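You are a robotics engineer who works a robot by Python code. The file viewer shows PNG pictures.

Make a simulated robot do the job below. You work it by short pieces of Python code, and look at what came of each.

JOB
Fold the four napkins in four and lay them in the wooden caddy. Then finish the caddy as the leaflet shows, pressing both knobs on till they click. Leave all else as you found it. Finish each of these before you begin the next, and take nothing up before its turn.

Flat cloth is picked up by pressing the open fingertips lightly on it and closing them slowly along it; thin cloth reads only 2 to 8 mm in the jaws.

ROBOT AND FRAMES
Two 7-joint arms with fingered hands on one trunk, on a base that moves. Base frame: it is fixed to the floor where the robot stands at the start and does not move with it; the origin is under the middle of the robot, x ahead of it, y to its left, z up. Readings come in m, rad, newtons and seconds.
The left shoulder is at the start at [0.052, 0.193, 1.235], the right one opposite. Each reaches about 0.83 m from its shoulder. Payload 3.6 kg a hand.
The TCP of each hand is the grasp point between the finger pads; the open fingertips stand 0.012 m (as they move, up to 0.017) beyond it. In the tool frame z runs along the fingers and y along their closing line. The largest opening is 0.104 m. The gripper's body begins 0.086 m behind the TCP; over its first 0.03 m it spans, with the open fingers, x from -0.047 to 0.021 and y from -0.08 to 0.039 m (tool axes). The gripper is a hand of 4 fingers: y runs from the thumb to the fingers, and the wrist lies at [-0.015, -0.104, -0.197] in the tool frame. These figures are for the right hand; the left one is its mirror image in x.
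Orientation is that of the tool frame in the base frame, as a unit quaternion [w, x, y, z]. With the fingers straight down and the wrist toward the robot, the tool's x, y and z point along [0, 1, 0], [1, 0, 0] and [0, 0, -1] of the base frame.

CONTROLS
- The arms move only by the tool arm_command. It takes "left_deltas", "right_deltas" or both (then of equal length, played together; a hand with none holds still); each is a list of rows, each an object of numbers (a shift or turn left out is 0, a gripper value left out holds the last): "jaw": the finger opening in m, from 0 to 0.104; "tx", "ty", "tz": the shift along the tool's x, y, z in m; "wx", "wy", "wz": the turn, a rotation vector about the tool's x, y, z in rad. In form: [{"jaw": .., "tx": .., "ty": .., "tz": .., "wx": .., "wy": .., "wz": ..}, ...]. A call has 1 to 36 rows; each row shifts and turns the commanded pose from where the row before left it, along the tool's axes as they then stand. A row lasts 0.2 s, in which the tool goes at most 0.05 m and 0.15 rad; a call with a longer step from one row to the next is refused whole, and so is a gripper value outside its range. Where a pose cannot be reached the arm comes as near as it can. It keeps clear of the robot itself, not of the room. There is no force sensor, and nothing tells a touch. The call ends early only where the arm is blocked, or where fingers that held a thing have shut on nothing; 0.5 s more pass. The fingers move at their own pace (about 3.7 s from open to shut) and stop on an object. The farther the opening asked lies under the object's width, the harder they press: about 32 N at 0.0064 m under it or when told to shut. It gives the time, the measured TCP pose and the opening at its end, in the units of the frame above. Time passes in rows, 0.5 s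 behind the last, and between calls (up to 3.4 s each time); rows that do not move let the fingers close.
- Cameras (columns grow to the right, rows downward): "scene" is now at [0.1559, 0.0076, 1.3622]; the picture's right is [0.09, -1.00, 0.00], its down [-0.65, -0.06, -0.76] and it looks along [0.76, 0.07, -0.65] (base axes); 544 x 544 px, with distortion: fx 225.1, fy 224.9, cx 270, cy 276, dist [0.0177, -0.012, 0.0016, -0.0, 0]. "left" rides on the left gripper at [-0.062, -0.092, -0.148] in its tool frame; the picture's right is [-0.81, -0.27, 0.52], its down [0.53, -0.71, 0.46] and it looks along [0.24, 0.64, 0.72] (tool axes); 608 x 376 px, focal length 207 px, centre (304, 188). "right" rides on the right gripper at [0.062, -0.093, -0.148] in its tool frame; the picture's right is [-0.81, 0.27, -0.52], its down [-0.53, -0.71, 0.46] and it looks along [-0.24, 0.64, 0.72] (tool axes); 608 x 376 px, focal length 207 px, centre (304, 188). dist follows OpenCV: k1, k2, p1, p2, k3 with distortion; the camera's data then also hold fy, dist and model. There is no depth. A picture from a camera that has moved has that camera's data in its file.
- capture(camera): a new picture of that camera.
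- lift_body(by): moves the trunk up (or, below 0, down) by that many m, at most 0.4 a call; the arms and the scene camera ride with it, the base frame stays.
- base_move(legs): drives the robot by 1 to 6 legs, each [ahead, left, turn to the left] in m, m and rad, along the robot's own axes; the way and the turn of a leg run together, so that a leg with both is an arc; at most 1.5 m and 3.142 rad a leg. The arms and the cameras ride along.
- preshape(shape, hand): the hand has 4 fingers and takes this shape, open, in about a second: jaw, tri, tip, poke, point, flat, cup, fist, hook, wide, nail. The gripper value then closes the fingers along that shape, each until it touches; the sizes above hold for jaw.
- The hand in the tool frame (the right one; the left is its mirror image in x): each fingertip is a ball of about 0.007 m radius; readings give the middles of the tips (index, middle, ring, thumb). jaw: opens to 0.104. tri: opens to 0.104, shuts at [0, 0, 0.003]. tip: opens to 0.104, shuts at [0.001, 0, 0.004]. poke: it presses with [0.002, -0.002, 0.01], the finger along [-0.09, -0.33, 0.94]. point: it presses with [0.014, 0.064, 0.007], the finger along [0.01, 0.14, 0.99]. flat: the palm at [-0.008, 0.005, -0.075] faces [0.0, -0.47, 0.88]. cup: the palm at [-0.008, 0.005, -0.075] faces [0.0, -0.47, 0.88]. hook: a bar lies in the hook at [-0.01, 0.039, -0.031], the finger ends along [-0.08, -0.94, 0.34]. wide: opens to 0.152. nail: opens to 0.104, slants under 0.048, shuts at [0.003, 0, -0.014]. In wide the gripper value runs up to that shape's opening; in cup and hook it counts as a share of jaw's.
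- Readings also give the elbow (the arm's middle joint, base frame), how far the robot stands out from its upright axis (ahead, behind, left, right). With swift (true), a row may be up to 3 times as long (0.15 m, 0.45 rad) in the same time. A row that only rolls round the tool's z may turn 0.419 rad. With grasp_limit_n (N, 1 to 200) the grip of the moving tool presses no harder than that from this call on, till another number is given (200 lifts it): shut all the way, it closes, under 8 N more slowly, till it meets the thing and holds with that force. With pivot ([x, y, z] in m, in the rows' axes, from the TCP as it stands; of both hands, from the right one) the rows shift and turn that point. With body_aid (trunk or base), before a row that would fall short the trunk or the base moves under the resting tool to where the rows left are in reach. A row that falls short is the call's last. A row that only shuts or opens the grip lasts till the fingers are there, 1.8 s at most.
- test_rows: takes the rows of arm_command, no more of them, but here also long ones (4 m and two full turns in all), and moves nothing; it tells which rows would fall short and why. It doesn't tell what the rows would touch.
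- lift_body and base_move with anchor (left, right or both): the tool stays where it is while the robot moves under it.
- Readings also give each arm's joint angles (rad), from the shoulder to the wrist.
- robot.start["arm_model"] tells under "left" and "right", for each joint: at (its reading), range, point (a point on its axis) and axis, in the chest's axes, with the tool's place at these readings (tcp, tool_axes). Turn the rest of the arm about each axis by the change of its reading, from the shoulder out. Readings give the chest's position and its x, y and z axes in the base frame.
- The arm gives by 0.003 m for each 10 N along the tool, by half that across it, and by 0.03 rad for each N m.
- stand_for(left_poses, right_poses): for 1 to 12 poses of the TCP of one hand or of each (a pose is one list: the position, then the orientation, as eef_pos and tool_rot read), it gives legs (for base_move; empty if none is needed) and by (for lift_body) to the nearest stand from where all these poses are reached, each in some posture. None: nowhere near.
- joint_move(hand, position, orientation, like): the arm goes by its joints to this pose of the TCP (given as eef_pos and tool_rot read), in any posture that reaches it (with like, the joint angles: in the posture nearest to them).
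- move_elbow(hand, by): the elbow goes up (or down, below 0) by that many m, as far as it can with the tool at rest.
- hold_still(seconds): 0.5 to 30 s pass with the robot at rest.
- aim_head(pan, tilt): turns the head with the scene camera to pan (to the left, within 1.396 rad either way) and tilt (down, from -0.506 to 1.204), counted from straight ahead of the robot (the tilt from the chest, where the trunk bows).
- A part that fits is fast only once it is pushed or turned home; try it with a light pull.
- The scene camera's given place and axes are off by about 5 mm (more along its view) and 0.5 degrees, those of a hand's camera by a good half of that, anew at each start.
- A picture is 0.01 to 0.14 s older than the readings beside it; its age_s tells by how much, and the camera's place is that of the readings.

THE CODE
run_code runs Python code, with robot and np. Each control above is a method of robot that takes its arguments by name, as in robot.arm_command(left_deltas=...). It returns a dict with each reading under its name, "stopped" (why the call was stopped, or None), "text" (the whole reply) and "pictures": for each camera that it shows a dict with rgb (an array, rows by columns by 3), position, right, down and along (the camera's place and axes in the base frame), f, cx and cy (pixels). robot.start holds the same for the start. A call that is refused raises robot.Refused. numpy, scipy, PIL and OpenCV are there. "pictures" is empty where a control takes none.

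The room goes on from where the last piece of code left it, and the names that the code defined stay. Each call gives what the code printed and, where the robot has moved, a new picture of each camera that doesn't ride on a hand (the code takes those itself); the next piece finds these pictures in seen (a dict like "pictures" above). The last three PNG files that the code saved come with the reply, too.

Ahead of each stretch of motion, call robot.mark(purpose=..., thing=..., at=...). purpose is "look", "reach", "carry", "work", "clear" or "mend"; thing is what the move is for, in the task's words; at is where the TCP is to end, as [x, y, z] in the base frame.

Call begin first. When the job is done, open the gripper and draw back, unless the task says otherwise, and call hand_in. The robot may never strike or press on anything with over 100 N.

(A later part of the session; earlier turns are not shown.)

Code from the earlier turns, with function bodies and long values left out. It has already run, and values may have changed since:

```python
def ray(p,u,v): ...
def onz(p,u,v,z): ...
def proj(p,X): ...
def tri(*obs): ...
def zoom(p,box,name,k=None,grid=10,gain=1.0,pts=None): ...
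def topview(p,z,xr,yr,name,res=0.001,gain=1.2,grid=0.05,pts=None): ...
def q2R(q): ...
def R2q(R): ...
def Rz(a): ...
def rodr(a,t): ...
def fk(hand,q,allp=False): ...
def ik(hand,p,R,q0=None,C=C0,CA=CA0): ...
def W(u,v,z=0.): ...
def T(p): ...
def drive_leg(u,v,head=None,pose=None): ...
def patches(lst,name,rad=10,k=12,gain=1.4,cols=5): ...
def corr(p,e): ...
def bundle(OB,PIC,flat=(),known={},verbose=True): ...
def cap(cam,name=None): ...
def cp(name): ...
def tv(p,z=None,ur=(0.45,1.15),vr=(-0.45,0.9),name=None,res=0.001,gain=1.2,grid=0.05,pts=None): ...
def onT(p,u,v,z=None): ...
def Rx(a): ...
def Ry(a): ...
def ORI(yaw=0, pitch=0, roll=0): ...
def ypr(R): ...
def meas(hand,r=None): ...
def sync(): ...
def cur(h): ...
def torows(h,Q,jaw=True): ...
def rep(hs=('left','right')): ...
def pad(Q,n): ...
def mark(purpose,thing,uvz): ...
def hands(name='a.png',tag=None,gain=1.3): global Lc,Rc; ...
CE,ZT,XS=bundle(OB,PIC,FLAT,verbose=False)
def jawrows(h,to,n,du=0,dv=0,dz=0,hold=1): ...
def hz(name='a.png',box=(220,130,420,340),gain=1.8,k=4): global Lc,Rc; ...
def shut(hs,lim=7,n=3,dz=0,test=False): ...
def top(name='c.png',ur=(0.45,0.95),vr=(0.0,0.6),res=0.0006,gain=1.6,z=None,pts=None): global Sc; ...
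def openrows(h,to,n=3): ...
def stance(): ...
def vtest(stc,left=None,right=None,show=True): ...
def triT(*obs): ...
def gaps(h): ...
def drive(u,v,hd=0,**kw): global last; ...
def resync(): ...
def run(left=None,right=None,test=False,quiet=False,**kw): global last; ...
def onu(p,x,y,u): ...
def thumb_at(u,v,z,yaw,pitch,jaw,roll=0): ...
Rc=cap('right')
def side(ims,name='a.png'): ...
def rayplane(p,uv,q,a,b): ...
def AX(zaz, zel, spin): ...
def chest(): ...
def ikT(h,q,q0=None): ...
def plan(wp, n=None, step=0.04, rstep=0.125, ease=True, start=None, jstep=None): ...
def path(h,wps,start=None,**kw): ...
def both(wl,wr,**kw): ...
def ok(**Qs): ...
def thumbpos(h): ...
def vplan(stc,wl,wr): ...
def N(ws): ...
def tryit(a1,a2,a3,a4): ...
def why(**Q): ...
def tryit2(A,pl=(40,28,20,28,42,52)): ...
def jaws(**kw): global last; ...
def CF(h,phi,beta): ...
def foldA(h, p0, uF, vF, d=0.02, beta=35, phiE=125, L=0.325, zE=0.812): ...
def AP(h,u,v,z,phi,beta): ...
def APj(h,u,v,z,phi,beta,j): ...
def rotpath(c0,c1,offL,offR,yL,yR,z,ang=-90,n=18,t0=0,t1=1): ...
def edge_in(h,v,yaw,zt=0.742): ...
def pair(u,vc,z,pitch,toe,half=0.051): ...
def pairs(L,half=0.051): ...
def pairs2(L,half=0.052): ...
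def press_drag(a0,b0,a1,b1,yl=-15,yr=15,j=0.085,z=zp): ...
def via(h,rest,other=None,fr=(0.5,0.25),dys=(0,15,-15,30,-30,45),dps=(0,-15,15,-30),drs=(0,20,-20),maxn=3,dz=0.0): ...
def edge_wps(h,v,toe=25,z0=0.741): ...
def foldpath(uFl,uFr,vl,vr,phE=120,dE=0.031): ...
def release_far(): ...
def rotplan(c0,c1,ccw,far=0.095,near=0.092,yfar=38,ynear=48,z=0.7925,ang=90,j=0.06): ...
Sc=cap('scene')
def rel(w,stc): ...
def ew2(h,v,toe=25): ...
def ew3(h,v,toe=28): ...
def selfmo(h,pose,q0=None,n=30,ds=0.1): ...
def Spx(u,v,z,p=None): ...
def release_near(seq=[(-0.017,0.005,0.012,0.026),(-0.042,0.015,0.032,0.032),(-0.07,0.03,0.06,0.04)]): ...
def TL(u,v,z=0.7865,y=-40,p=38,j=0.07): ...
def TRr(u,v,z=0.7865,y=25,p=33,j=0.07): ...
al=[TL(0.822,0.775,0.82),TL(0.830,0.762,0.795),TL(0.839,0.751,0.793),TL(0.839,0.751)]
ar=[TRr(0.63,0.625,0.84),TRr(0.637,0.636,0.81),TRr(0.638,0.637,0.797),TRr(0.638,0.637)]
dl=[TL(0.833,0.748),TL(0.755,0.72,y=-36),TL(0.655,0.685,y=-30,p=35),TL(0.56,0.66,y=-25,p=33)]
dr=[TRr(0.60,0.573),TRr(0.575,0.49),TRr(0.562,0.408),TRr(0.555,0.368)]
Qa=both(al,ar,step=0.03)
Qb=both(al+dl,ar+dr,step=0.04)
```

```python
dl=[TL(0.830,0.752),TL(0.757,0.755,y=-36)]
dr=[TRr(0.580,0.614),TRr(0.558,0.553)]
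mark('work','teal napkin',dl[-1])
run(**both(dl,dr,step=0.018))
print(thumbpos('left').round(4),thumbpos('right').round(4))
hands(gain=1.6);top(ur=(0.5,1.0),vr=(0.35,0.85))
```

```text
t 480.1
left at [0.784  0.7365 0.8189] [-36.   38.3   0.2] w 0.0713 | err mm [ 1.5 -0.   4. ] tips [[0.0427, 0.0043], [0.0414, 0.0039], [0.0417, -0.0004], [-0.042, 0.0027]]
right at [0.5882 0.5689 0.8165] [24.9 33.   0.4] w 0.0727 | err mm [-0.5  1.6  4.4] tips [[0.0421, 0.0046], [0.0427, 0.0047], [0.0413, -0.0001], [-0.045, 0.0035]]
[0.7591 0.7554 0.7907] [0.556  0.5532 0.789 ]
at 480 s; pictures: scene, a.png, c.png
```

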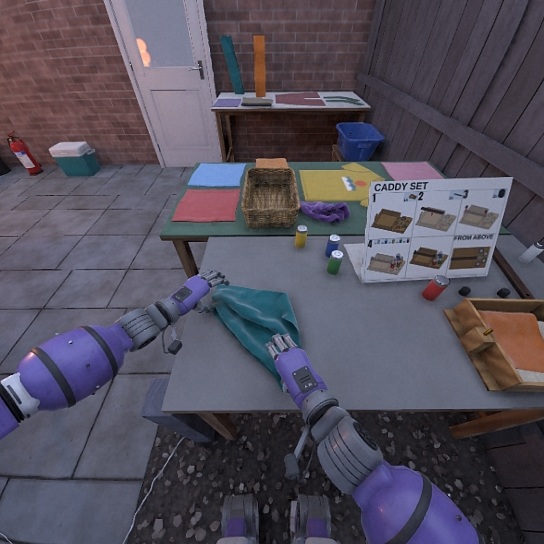

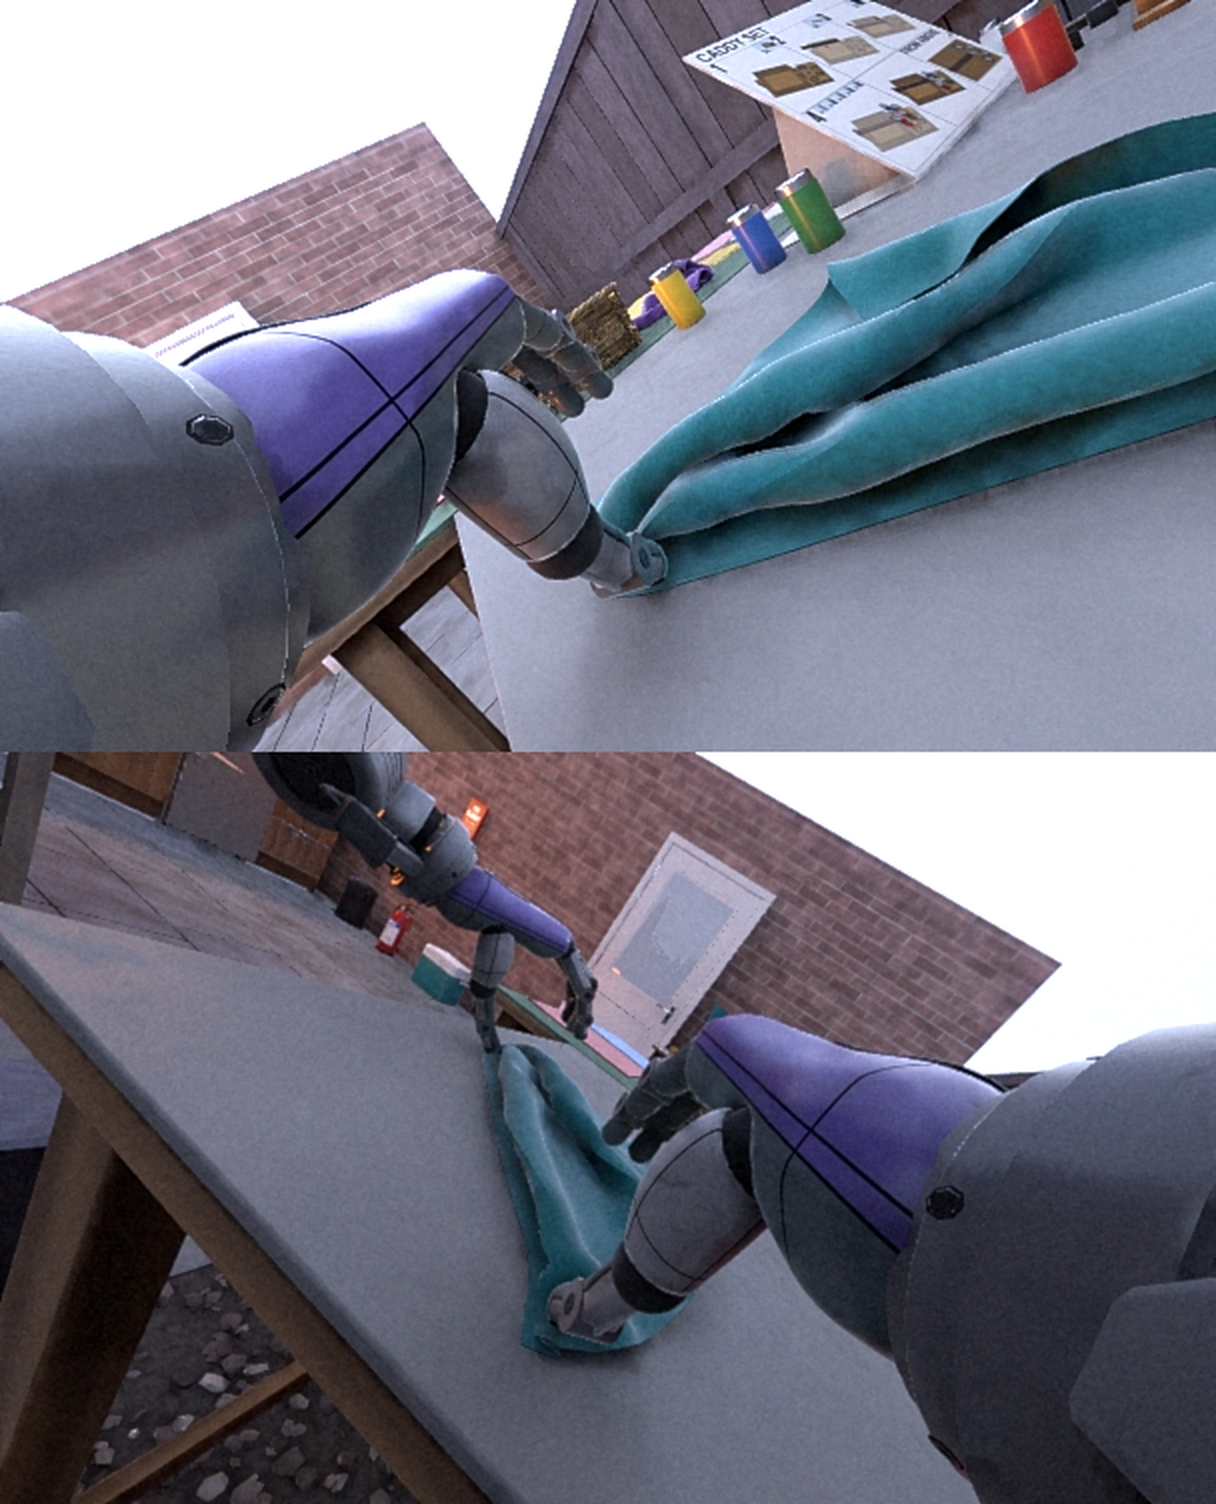

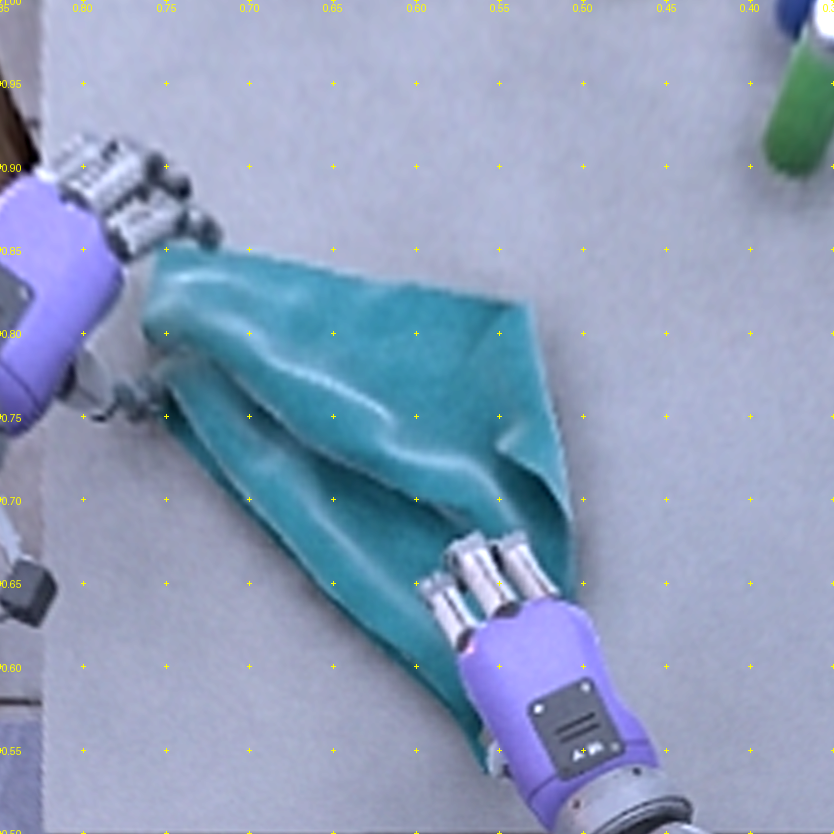

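```python
dl=[TL(0.655,0.738,y=-31,p=35),TL(0.56,0.683,y=-27,p=33)]
dr=[TRr(0.552,0.472),TRr(0.548,0.397)]
mark('work','teal napkin',dl[-1])
run(**both(dl,dr,step=0.02))
print(thumbpos('left').round(4),thumbpos('right').round(4))
hands(gain=1.6);top(ur=(0.45,0.95),vr=(0.3,0.8))
```

```text
t 483.3
left at [0.5907 0.6677 0.8134] [-27.1  33.2   0.2] w 0.0677 | err mm [0.5 0.1 1.3] tips [[0.0427, 0.0043], [0.0414, 0.0039], [0.0417, -0.0004], [-0.0413, 0.002]]
right at [0.5786 0.4125 0.8143] [25.3 33.   0. ] w 0.0709 | err mm [-0.1  1.2  2.2] tips [[0.0421, 0.0046], [0.0427, 0.0047], [0.0413, -0.0001], [-0.0438, 0.0004]]
[0.561  0.6831 0.7891] [0.5459 0.3963 0.7901]
at 483 s; pictures: scene, a.png, c.png
```

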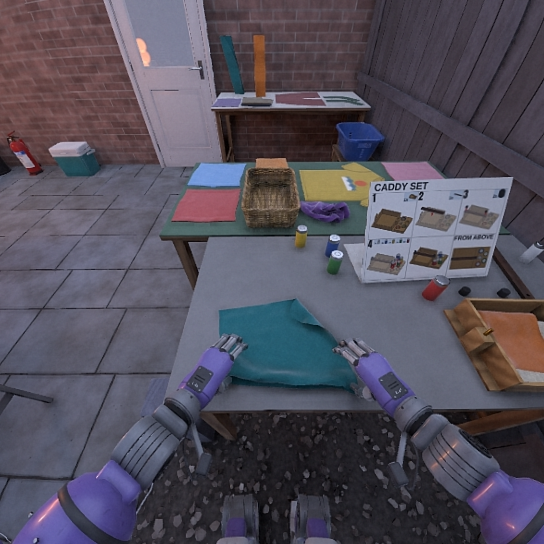

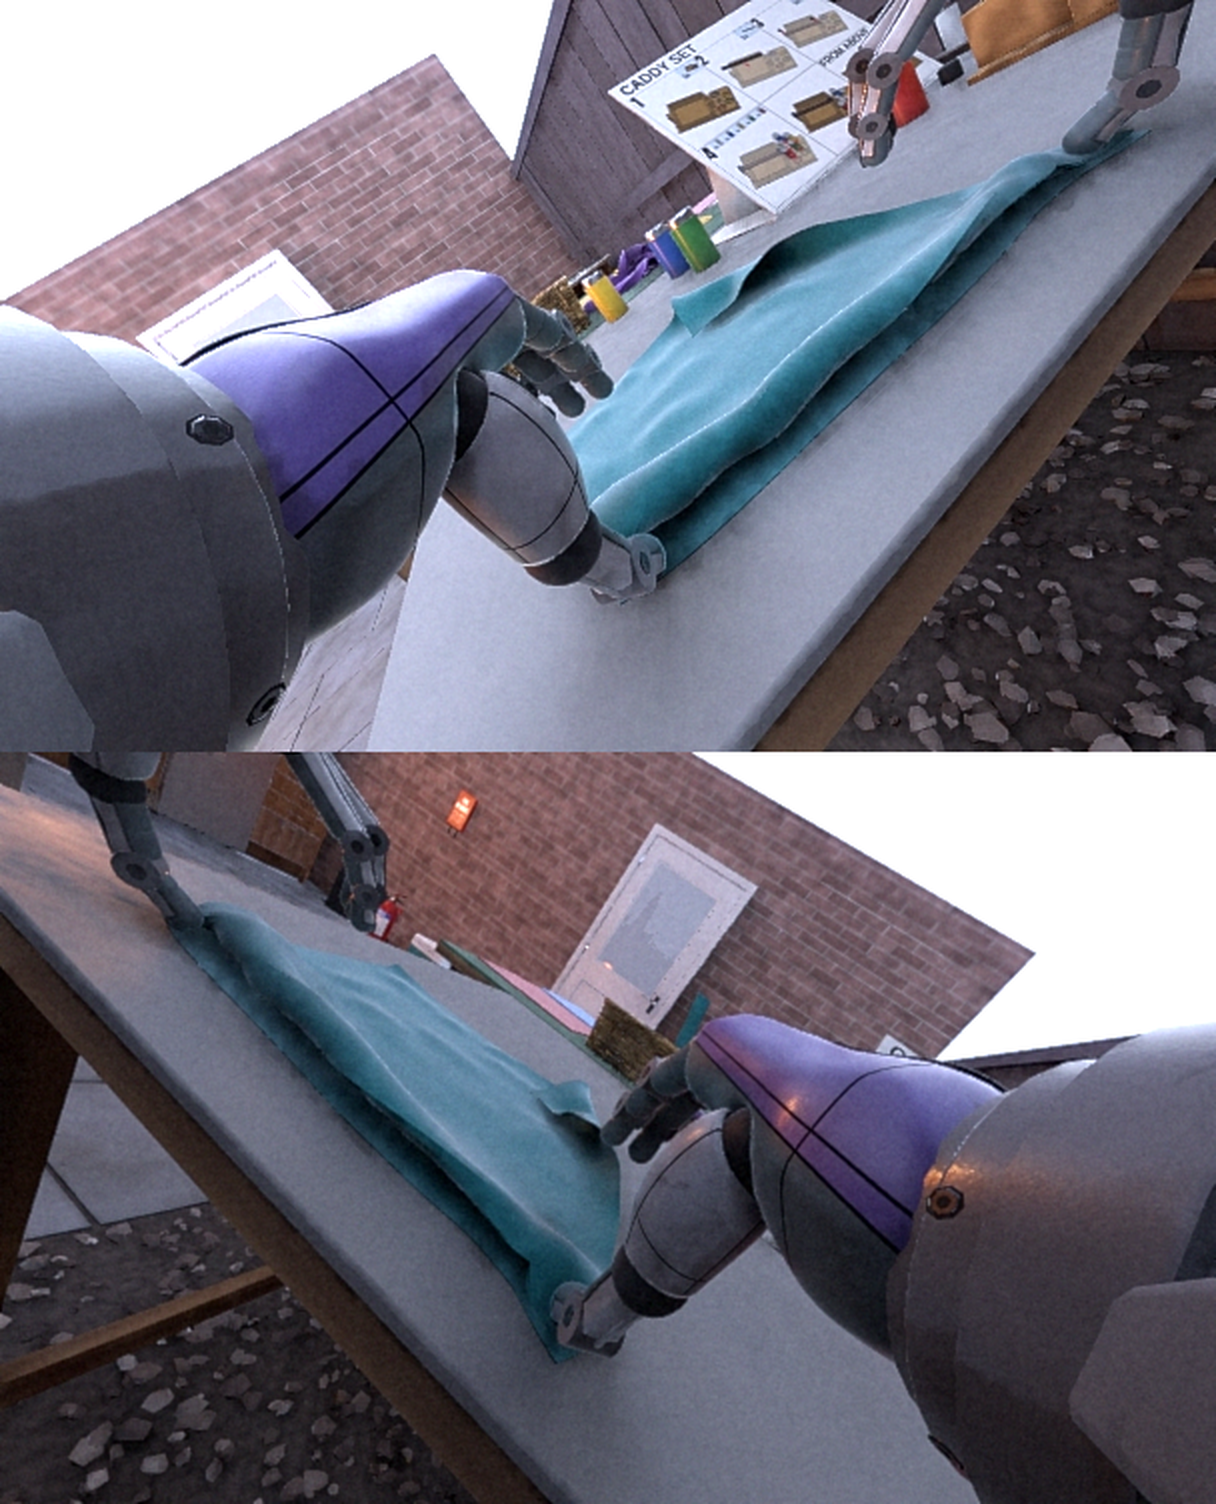

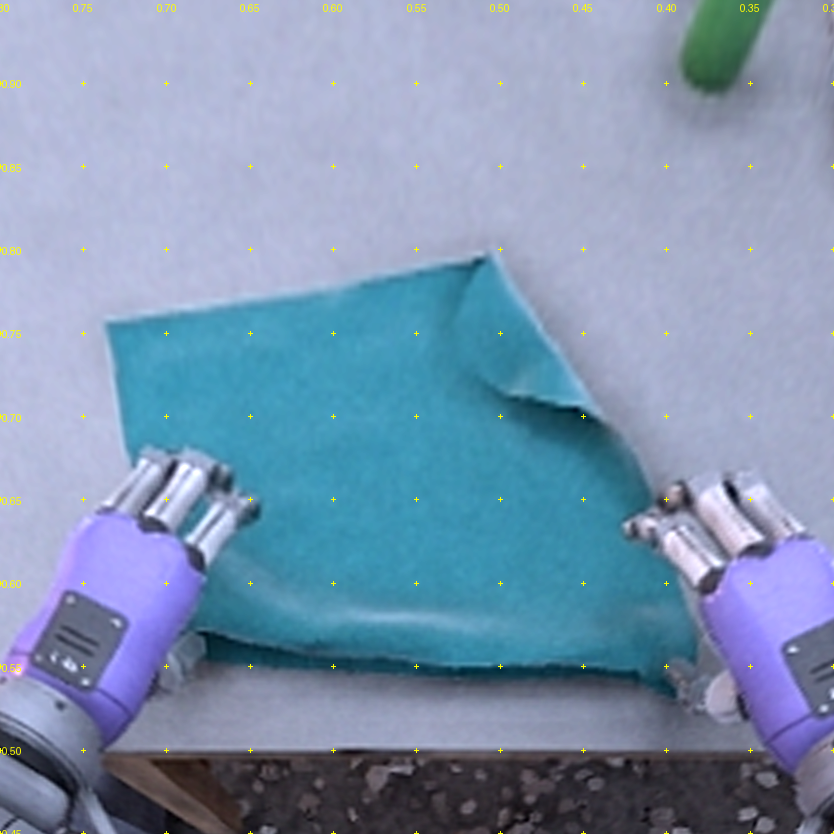

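```python
j=0.045
pr=[TRr(0.55,0.392,0.815),[0.65,0.50,0.87,33,15,0,0.055],[0.712,0.612,0.825,40,2,0,j],[0.718,0.62,0.80,40,0,0,j],[0.718,0.62,0.7905,40,0,0,j]]
wr=[[0.80,0.60,0.7905,34,0,0,j]]
Q=path('right',pr,step=0.035);print(len(Q),ok(right=path('right',pr+wr)))
mark('reach','teal napkin',pr[-1])
run(right=Q,quiet=True)
mark('work','teal napkin',wr[-1])
run(right=path('right',wr,step=0.018))
hands(gain=1.6);top(ur=(0.45,0.95),vr=(0.3,0.8))
```

```text
12 True
t 487.9
right at [0.7995 0.6013 0.7924] [34.3  0.1  0. ] w 0.0446 | err mm [-0.5  1.3  1.9] tips [[0.029, 0.0038], [0.0294, 0.0039], [0.0296, 0.0003], [-0.0305, 0.0031]]
at 488 s; pictures: scene, a.png, c.png
```

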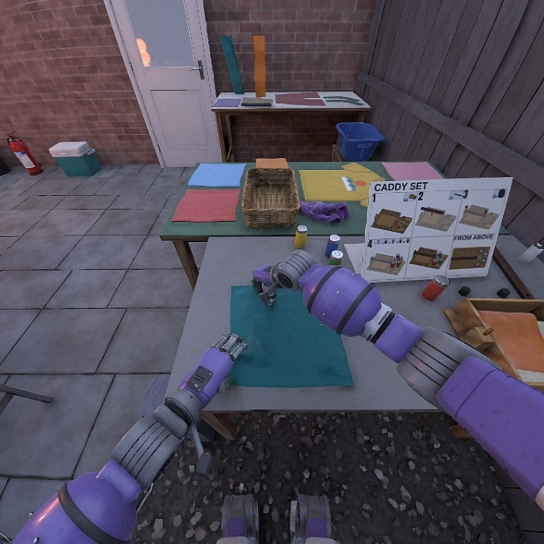

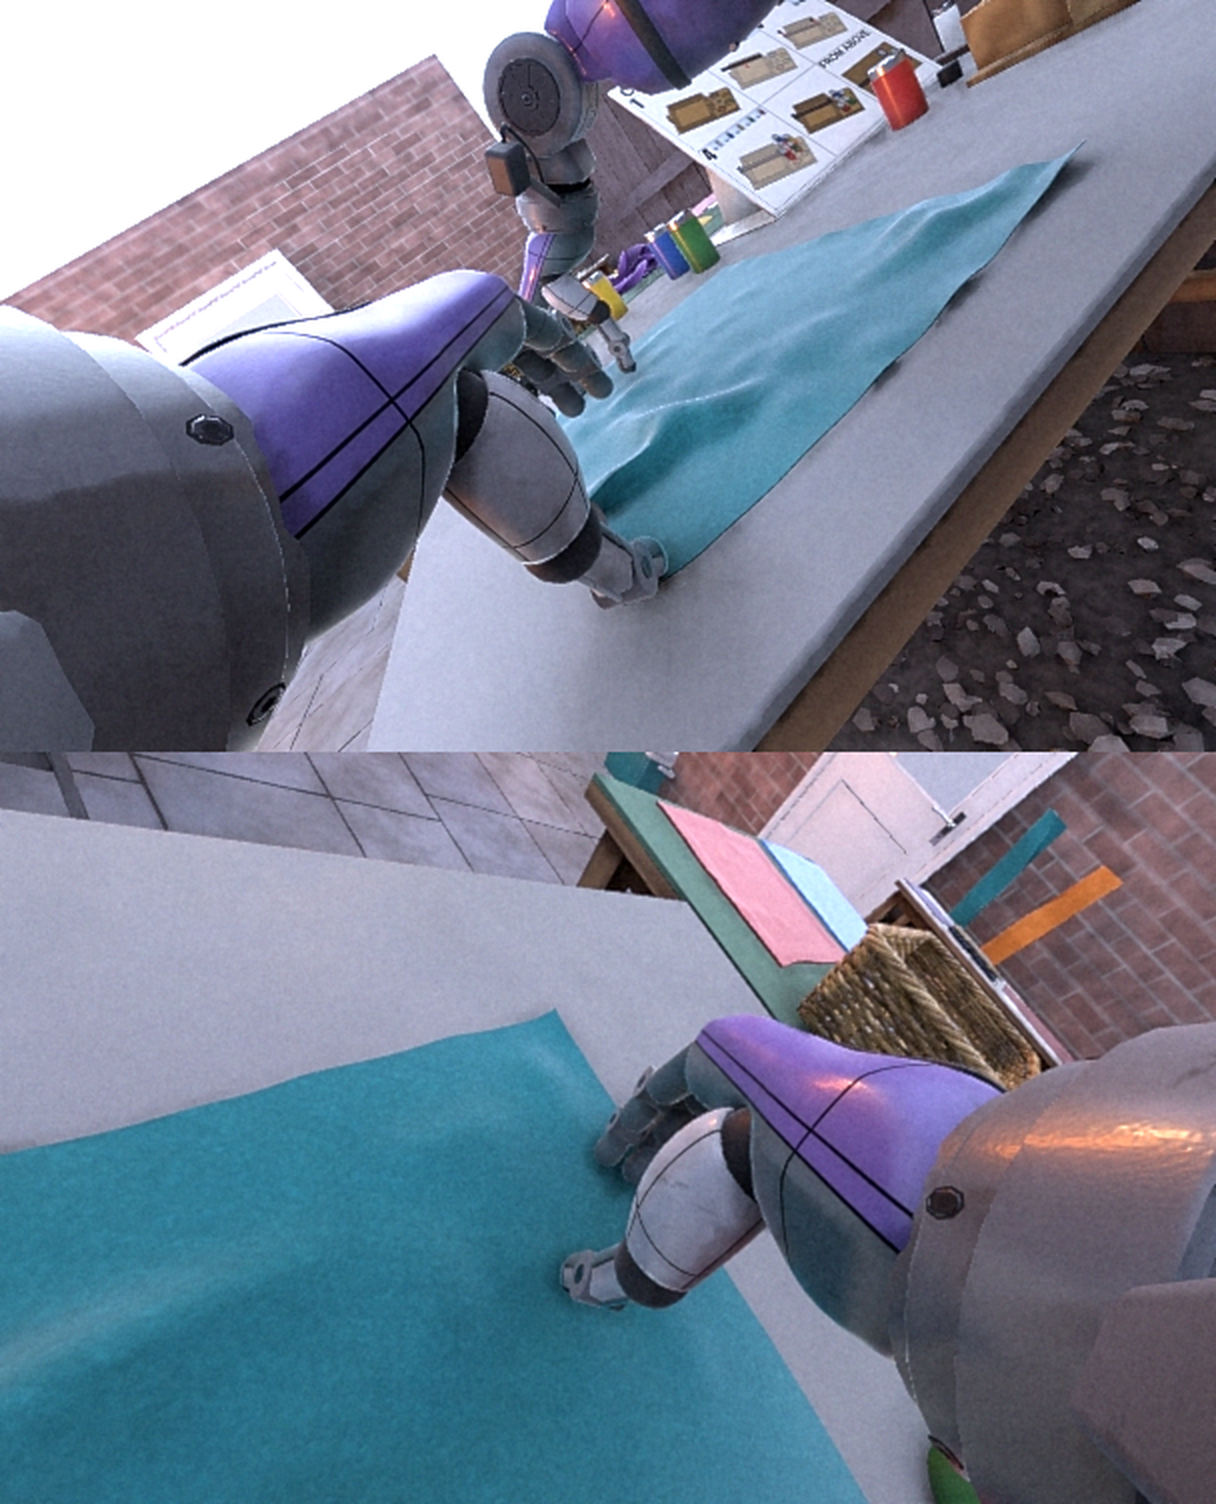

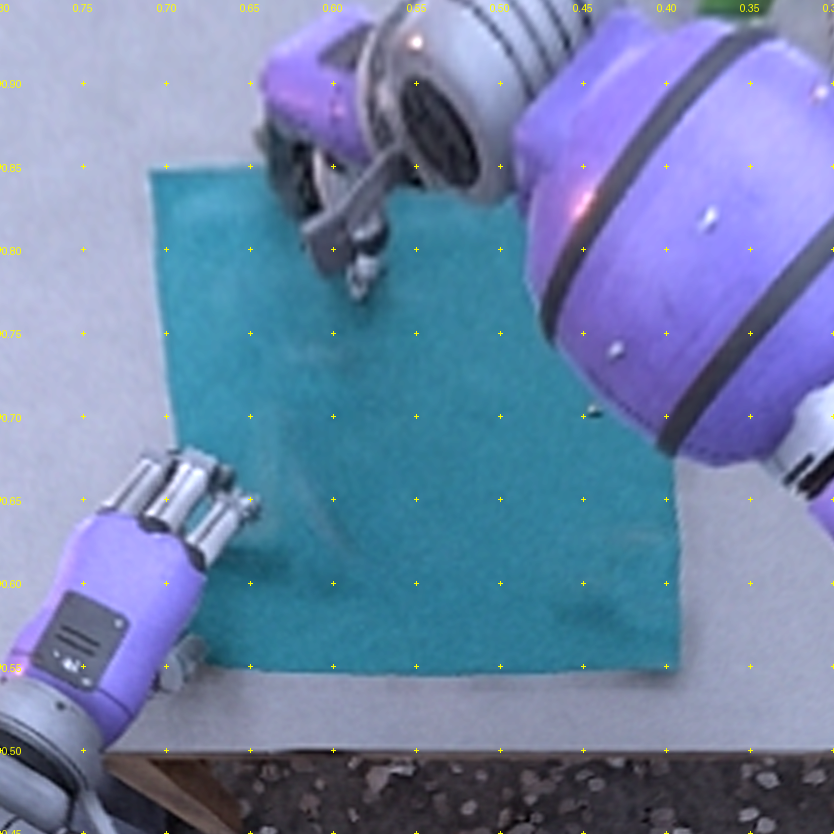

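```python
j=0.06
wl=[TL(0.562,0.683,0.81,y=-27,p=31),[0.615,0.655,0.84,-18,8,0,j]]
wr=[[0.798,0.598,0.82,33,1,0,0.048],[0.77,0.49,0.84,18,6,0,j]]
mark('reach','teal napkin',(0.625,0.44,0.7905))
run(**both(wl,wr),quiet=True)
drive(0.088,0.52,0,anchor='left')
print(np.round(cur('left'),3),np.round(cur('right'),3))
hands(gain=1.6);top(ur=(0.45,0.95),vr=(0.3,0.8))
```

```text
stopped None stance [0.087 0.521 0.   ] t 493.5
[  0.616   0.654   0.84  -17.674   7.965  -0.035   0.06 ] [ 0.62   0.443  0.84  19.03   6.013 -0.112  0.06 ]
at 494 s; pictures: scene, a.png, c.png
```

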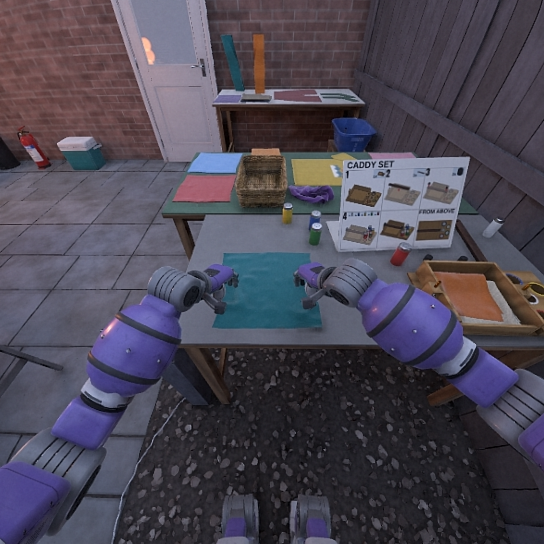

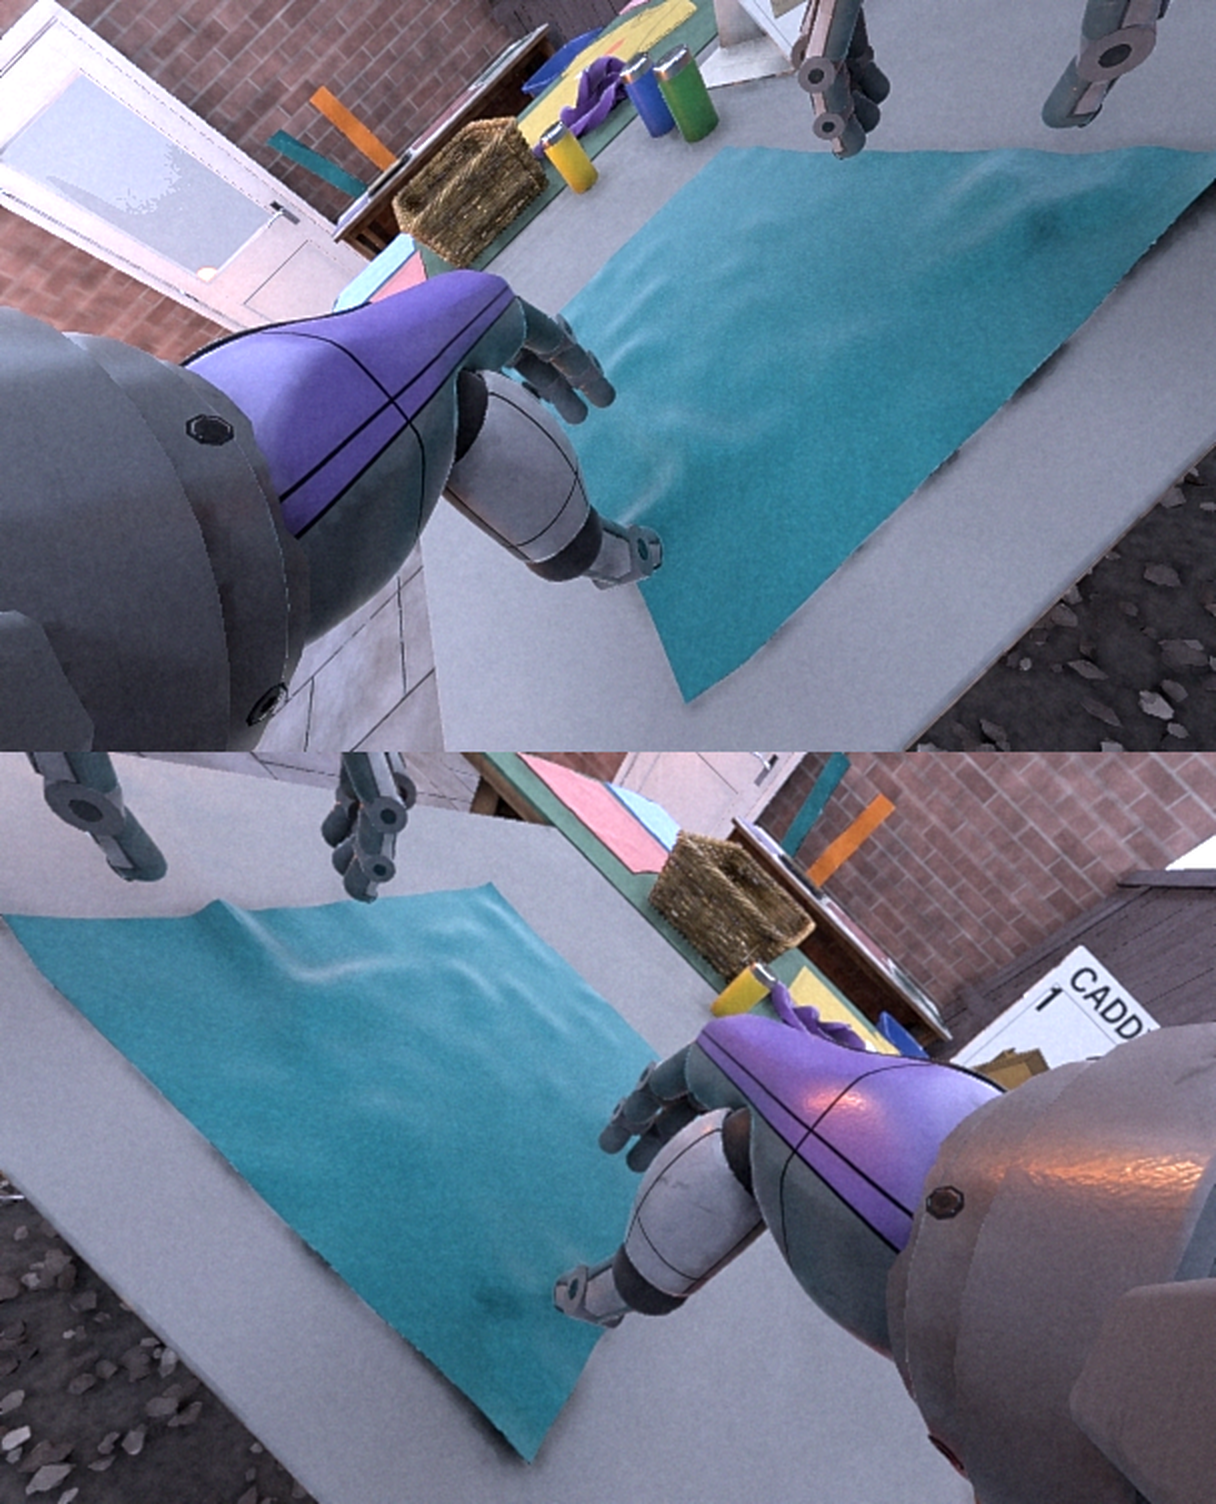

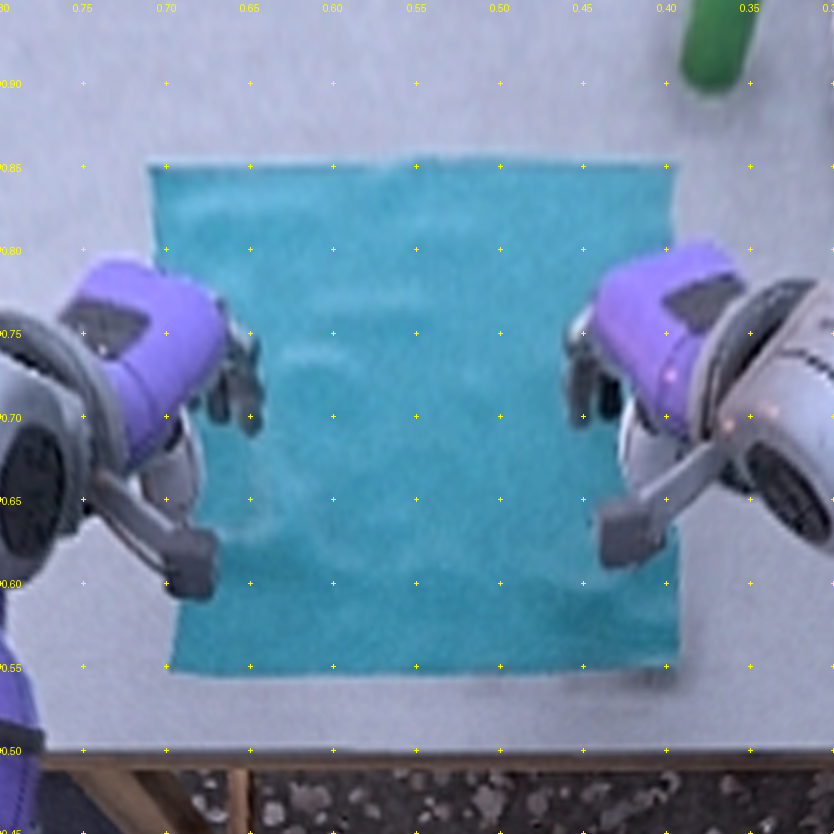

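```python
pl=[[0.622,0.648,0.80,-15,0,0,j],[0.622,0.648,0.7905,-15,0,0,j]]
pr=[[0.622,0.442,0.80,15,0,0,j],[0.622,0.442,0.7905,15,0,0,j]]
mark('reach','teal napkin',pr[-1])
run(**both(pl,pr,step=0.025),quiet=True)
wl=[[0.546,0.627,0.7905,-15,0,0,j]];wr=[[0.544,0.415,0.7905,15,0,0,j]]
mark('work','teal napkin',wr[-1])
run(**both(wl,wr,step=0.018))
top(ur=(0.4,0.85),vr=(0.3,0.75));hands(gain=1.6)
```

```text
t 496.3
left at [0.547  0.6269 0.7921] [-15.    0.4   0.3] w 0.059 | err mm [ 1.  -0.1  1.6] tips [[0.036, 0.0044], [0.037, 0.003], [0.0384, 0.0006], [-0.0375, 0.0033]]
right at [0.5447 0.4156 0.7923] [15.2  0.5 -0.1] w 0.0594 | err mm [0.7 0.6 1.8] tips [[0.0369, 0.0035], [0.0369, 0.0047], [0.0373, -0.0001], [-0.0376, 0.0029]]
at 497 s; pictures: scene, c.png, a.png
```

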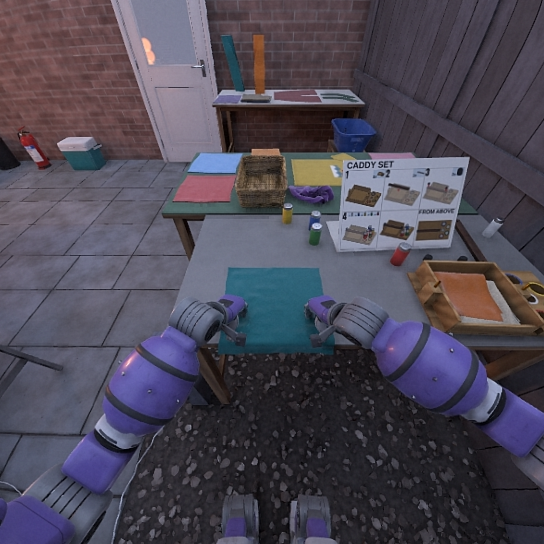

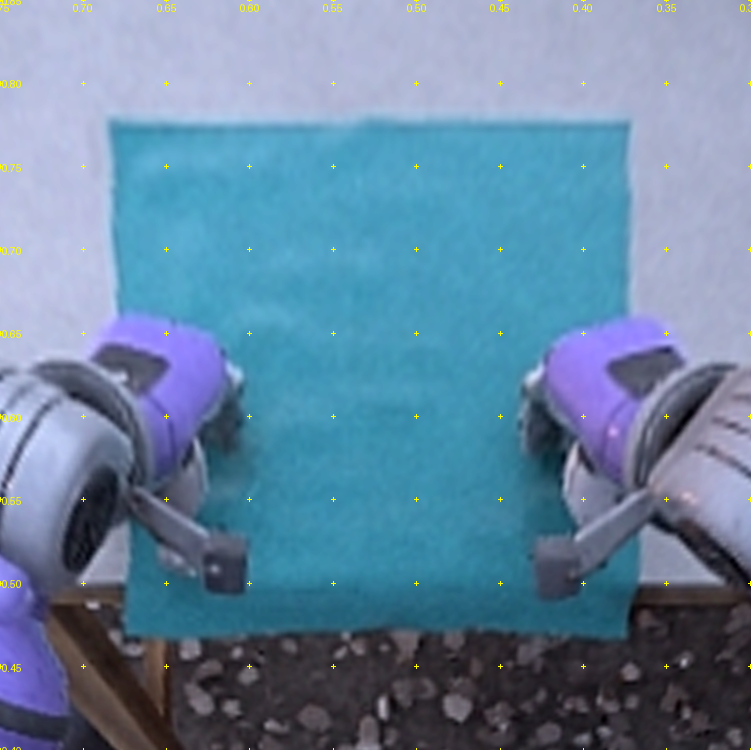

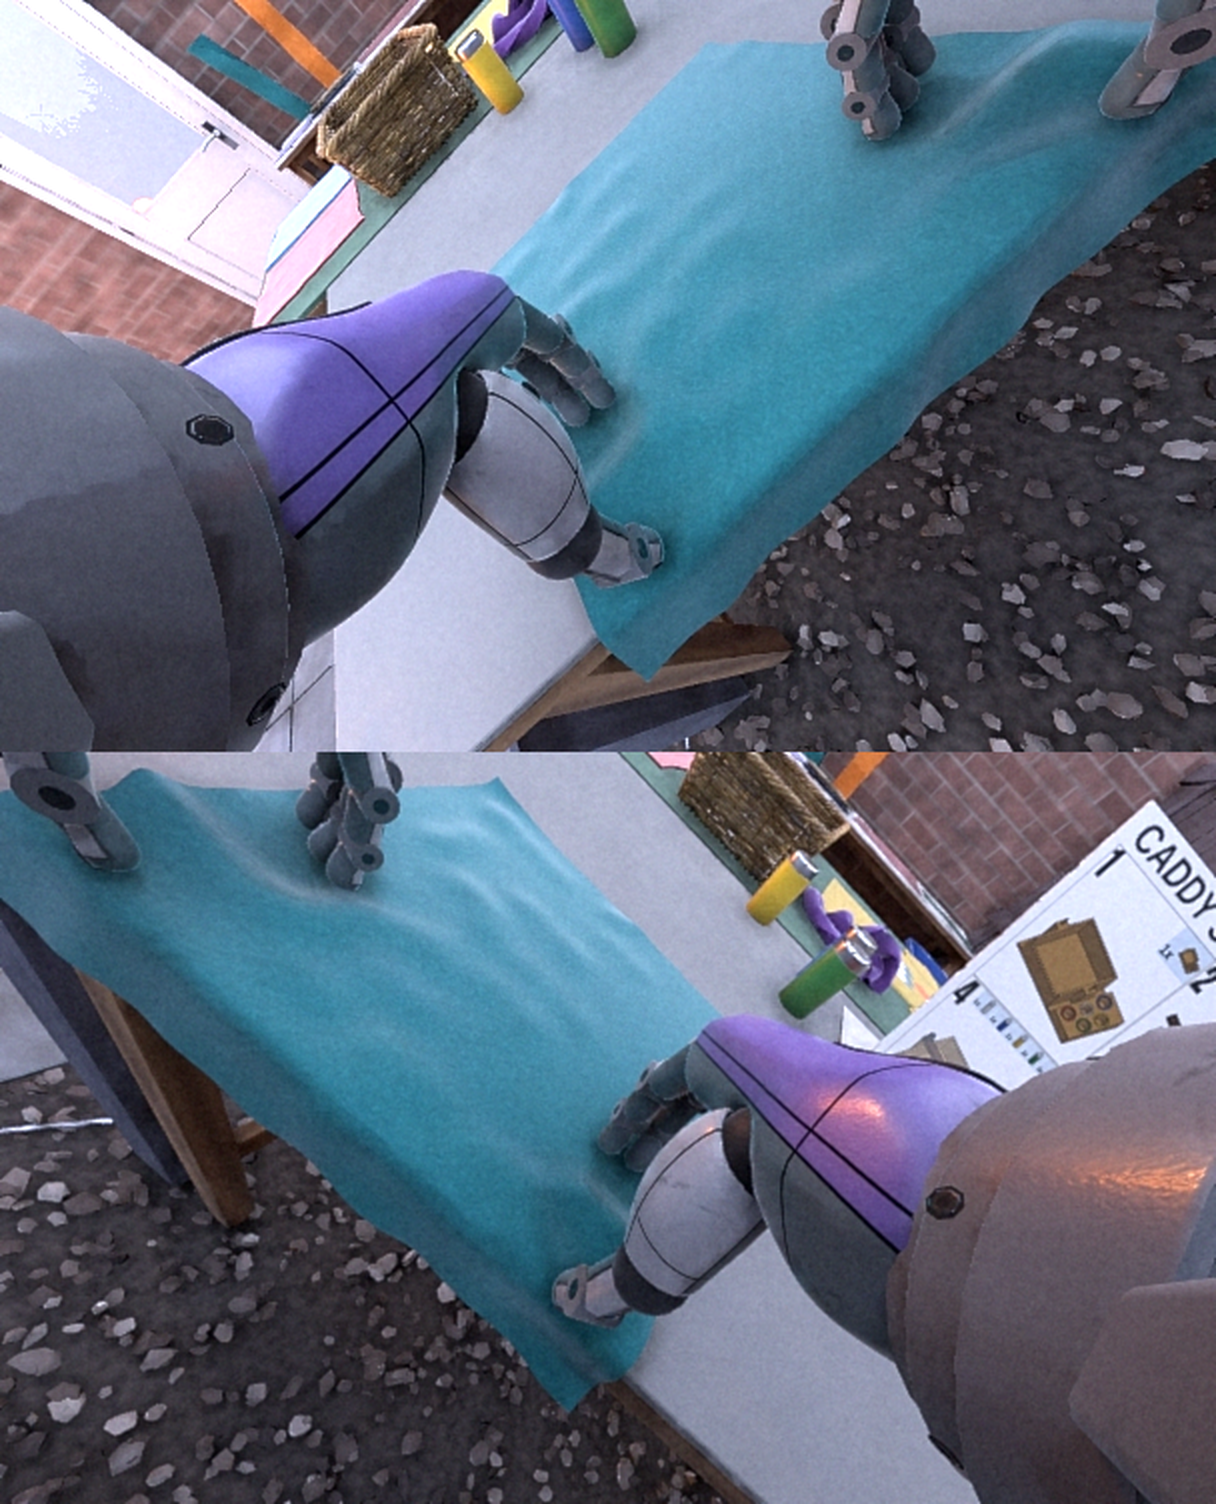

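```python
wl=[[0.551,0.627,0.7905,-15,0,0,j],[0.549,0.63,0.82,-16,4,0,j],[0.46,0.665,0.84,-23,42,0,0.06],thumb_at(0.447,0.664,0.741,-25,62,0.06)]
wr=[[0.550,0.415,0.7905,15,0,0,j],[0.548,0.412,0.82,16,4,0,j],[0.46,0.378,0.84,23,42,0,0.06],thumb_at(0.447,0.379,0.741,25,62,0.06)]
mark('reach','teal napkin',wr[-1])
run(**both(wl,wr))
top(ur=(0.4,0.85),vr=(0.3,0.75));hands(gain=1.8)
```

```text
t 500.1
left at [0.4604 0.6578 0.7756] [-25.6  62.3   0.7] w 0.0587 | err mm [-0.1  0.   0.3] tips [[0.036, 0.0044], [0.0387, 0.0045], [0.0384, 0.0006], [-0.0375, 0.0033]]
right at [0.4606 0.3849 0.7757] [25.2 62.3 -0.4] w 0.0598 | err mm [ 0.1 -0.3  0.4] tips [[0.0369, 0.0035], [0.0369, 0.0047], [0.0373, -0.0001], [-0.0376, 0.0029]]
at 500 s; pictures: scene, c.png, a.png
```

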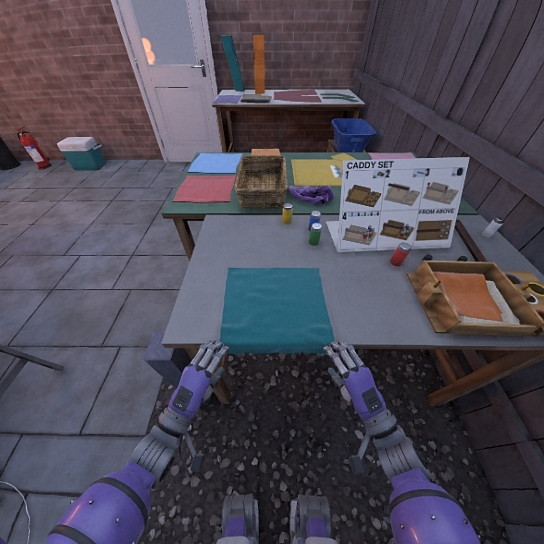

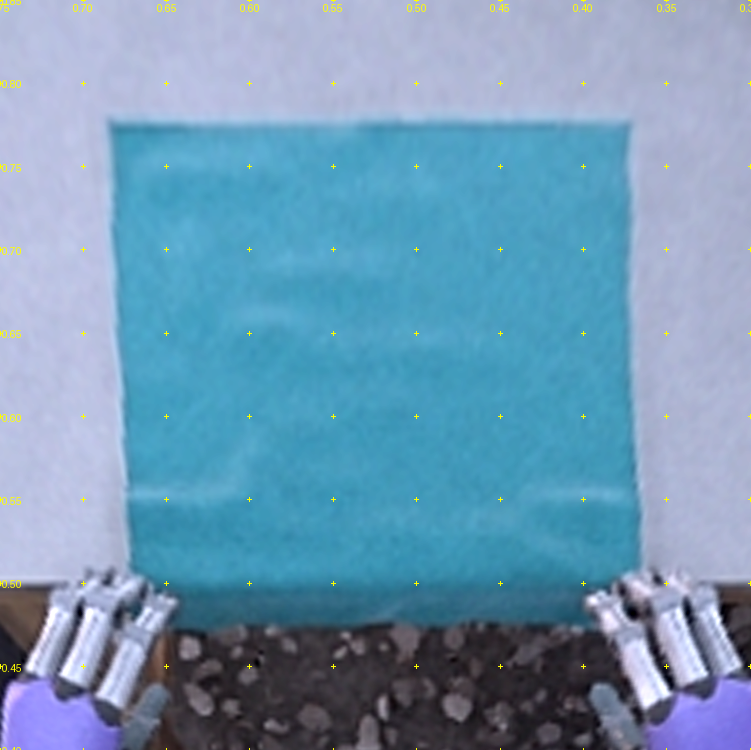

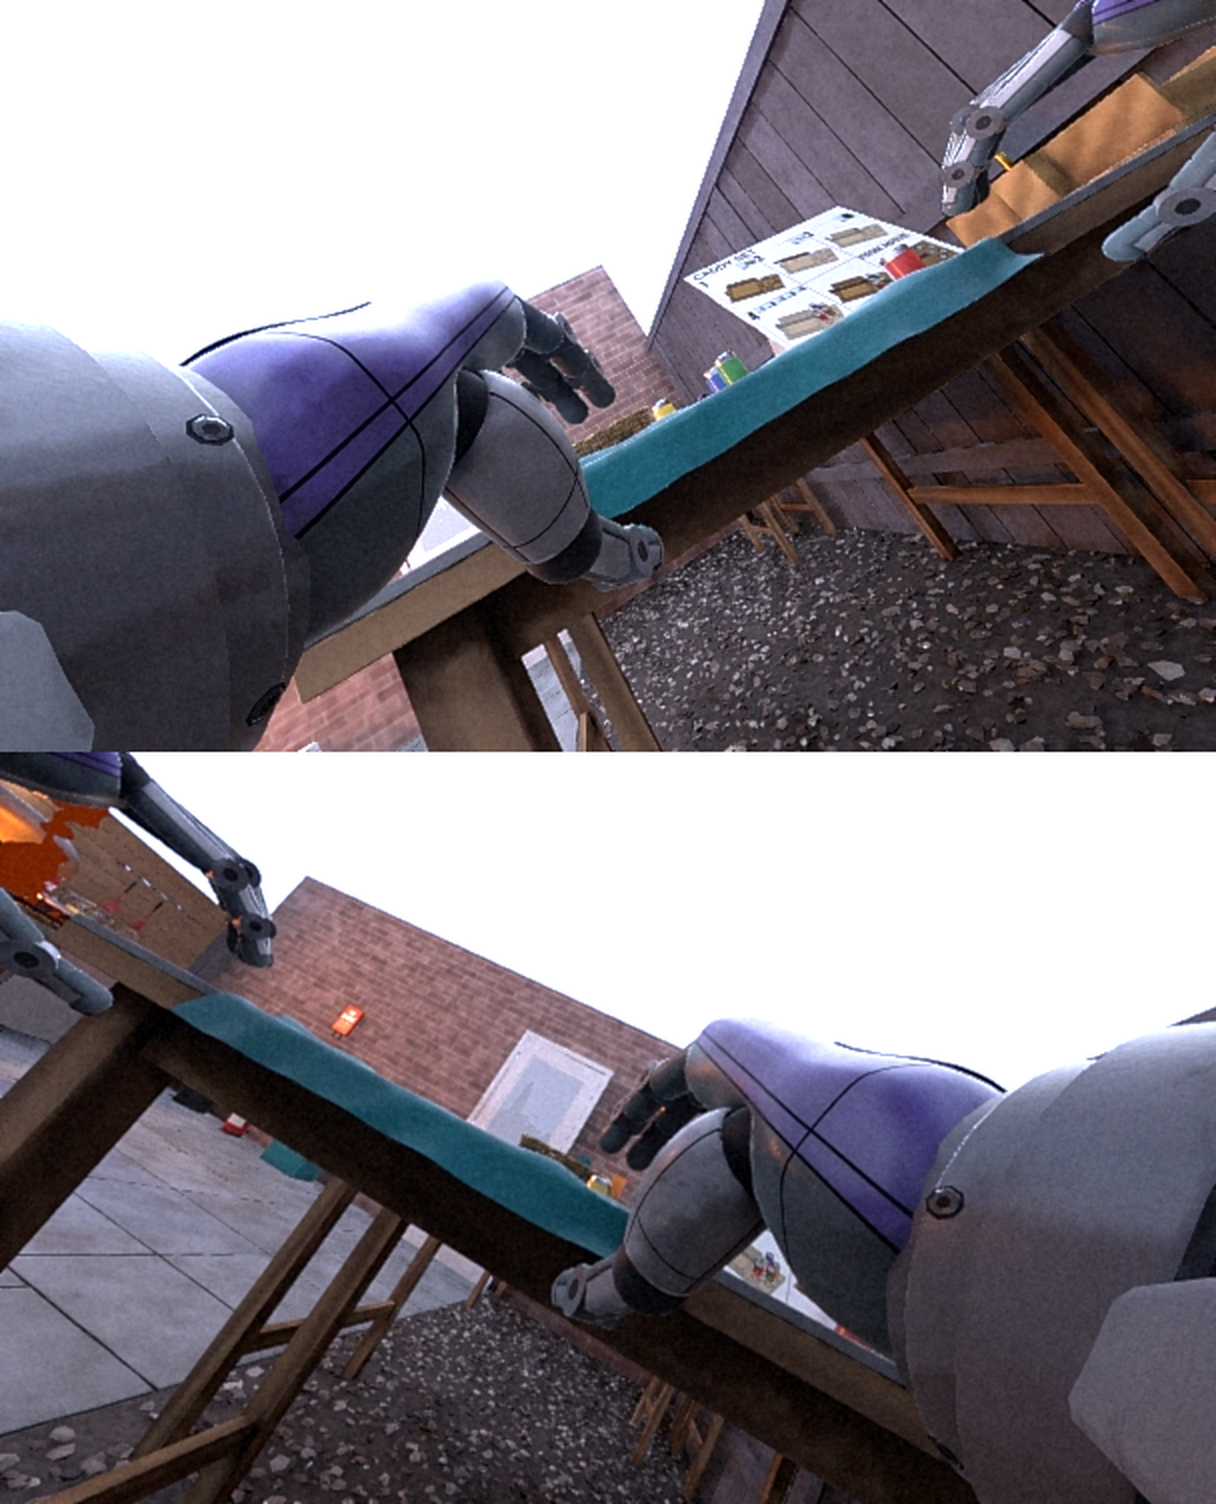

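```python
def ew4(h,v,toe=25):
    y=-toe if h=='left' else toe
    return [thumb_at(0.489,v,0.741,y,62,0.056),thumb_at(0.491,v,0.756,y,62,0.048),thumb_at(0.488,v,0.768,y,61,0.039),thumb_at(0.486,v,0.777,y,60,0.03)]
wl=ew4('left',0.654);wr=ew4('right',0.387)
mark('reach','teal napkin',wr[-1])
run(**both(wl,wr,step=0.018,jstep=0.006),quiet=True)
shut(['left','right'],7,3)
print(gaps('left'),gaps('right'))
hands(gain=1.7);top(ur=(0.4,0.85),vr=(0.3,0.75))
```

```text
t 505.1
left at [0.4937 0.6501 0.7978] [-24.8  60.1  -0.3] w 0.0 | err mm [-0.  -0.3 -0. ] tips [[0.0034, 0.0042], [0.0025, 0.0041], [-0.0004, -0.0002], [-0.0065, 0.0044]]
right at [0.4931 0.391  0.7982] [24.5 59.8  0.4] w 0.0 | err mm [-0.6  0.3  0.4] tips [[0.0019, 0.0042], [0.0006, 0.0055], [0.0001, 0.0], [-0.0079, 0.0043]]
[0.0099 0.009  0.0061] [0.0098 0.0085 0.008 ]
at 505 s; pictures: scene, a.png, c.png
```

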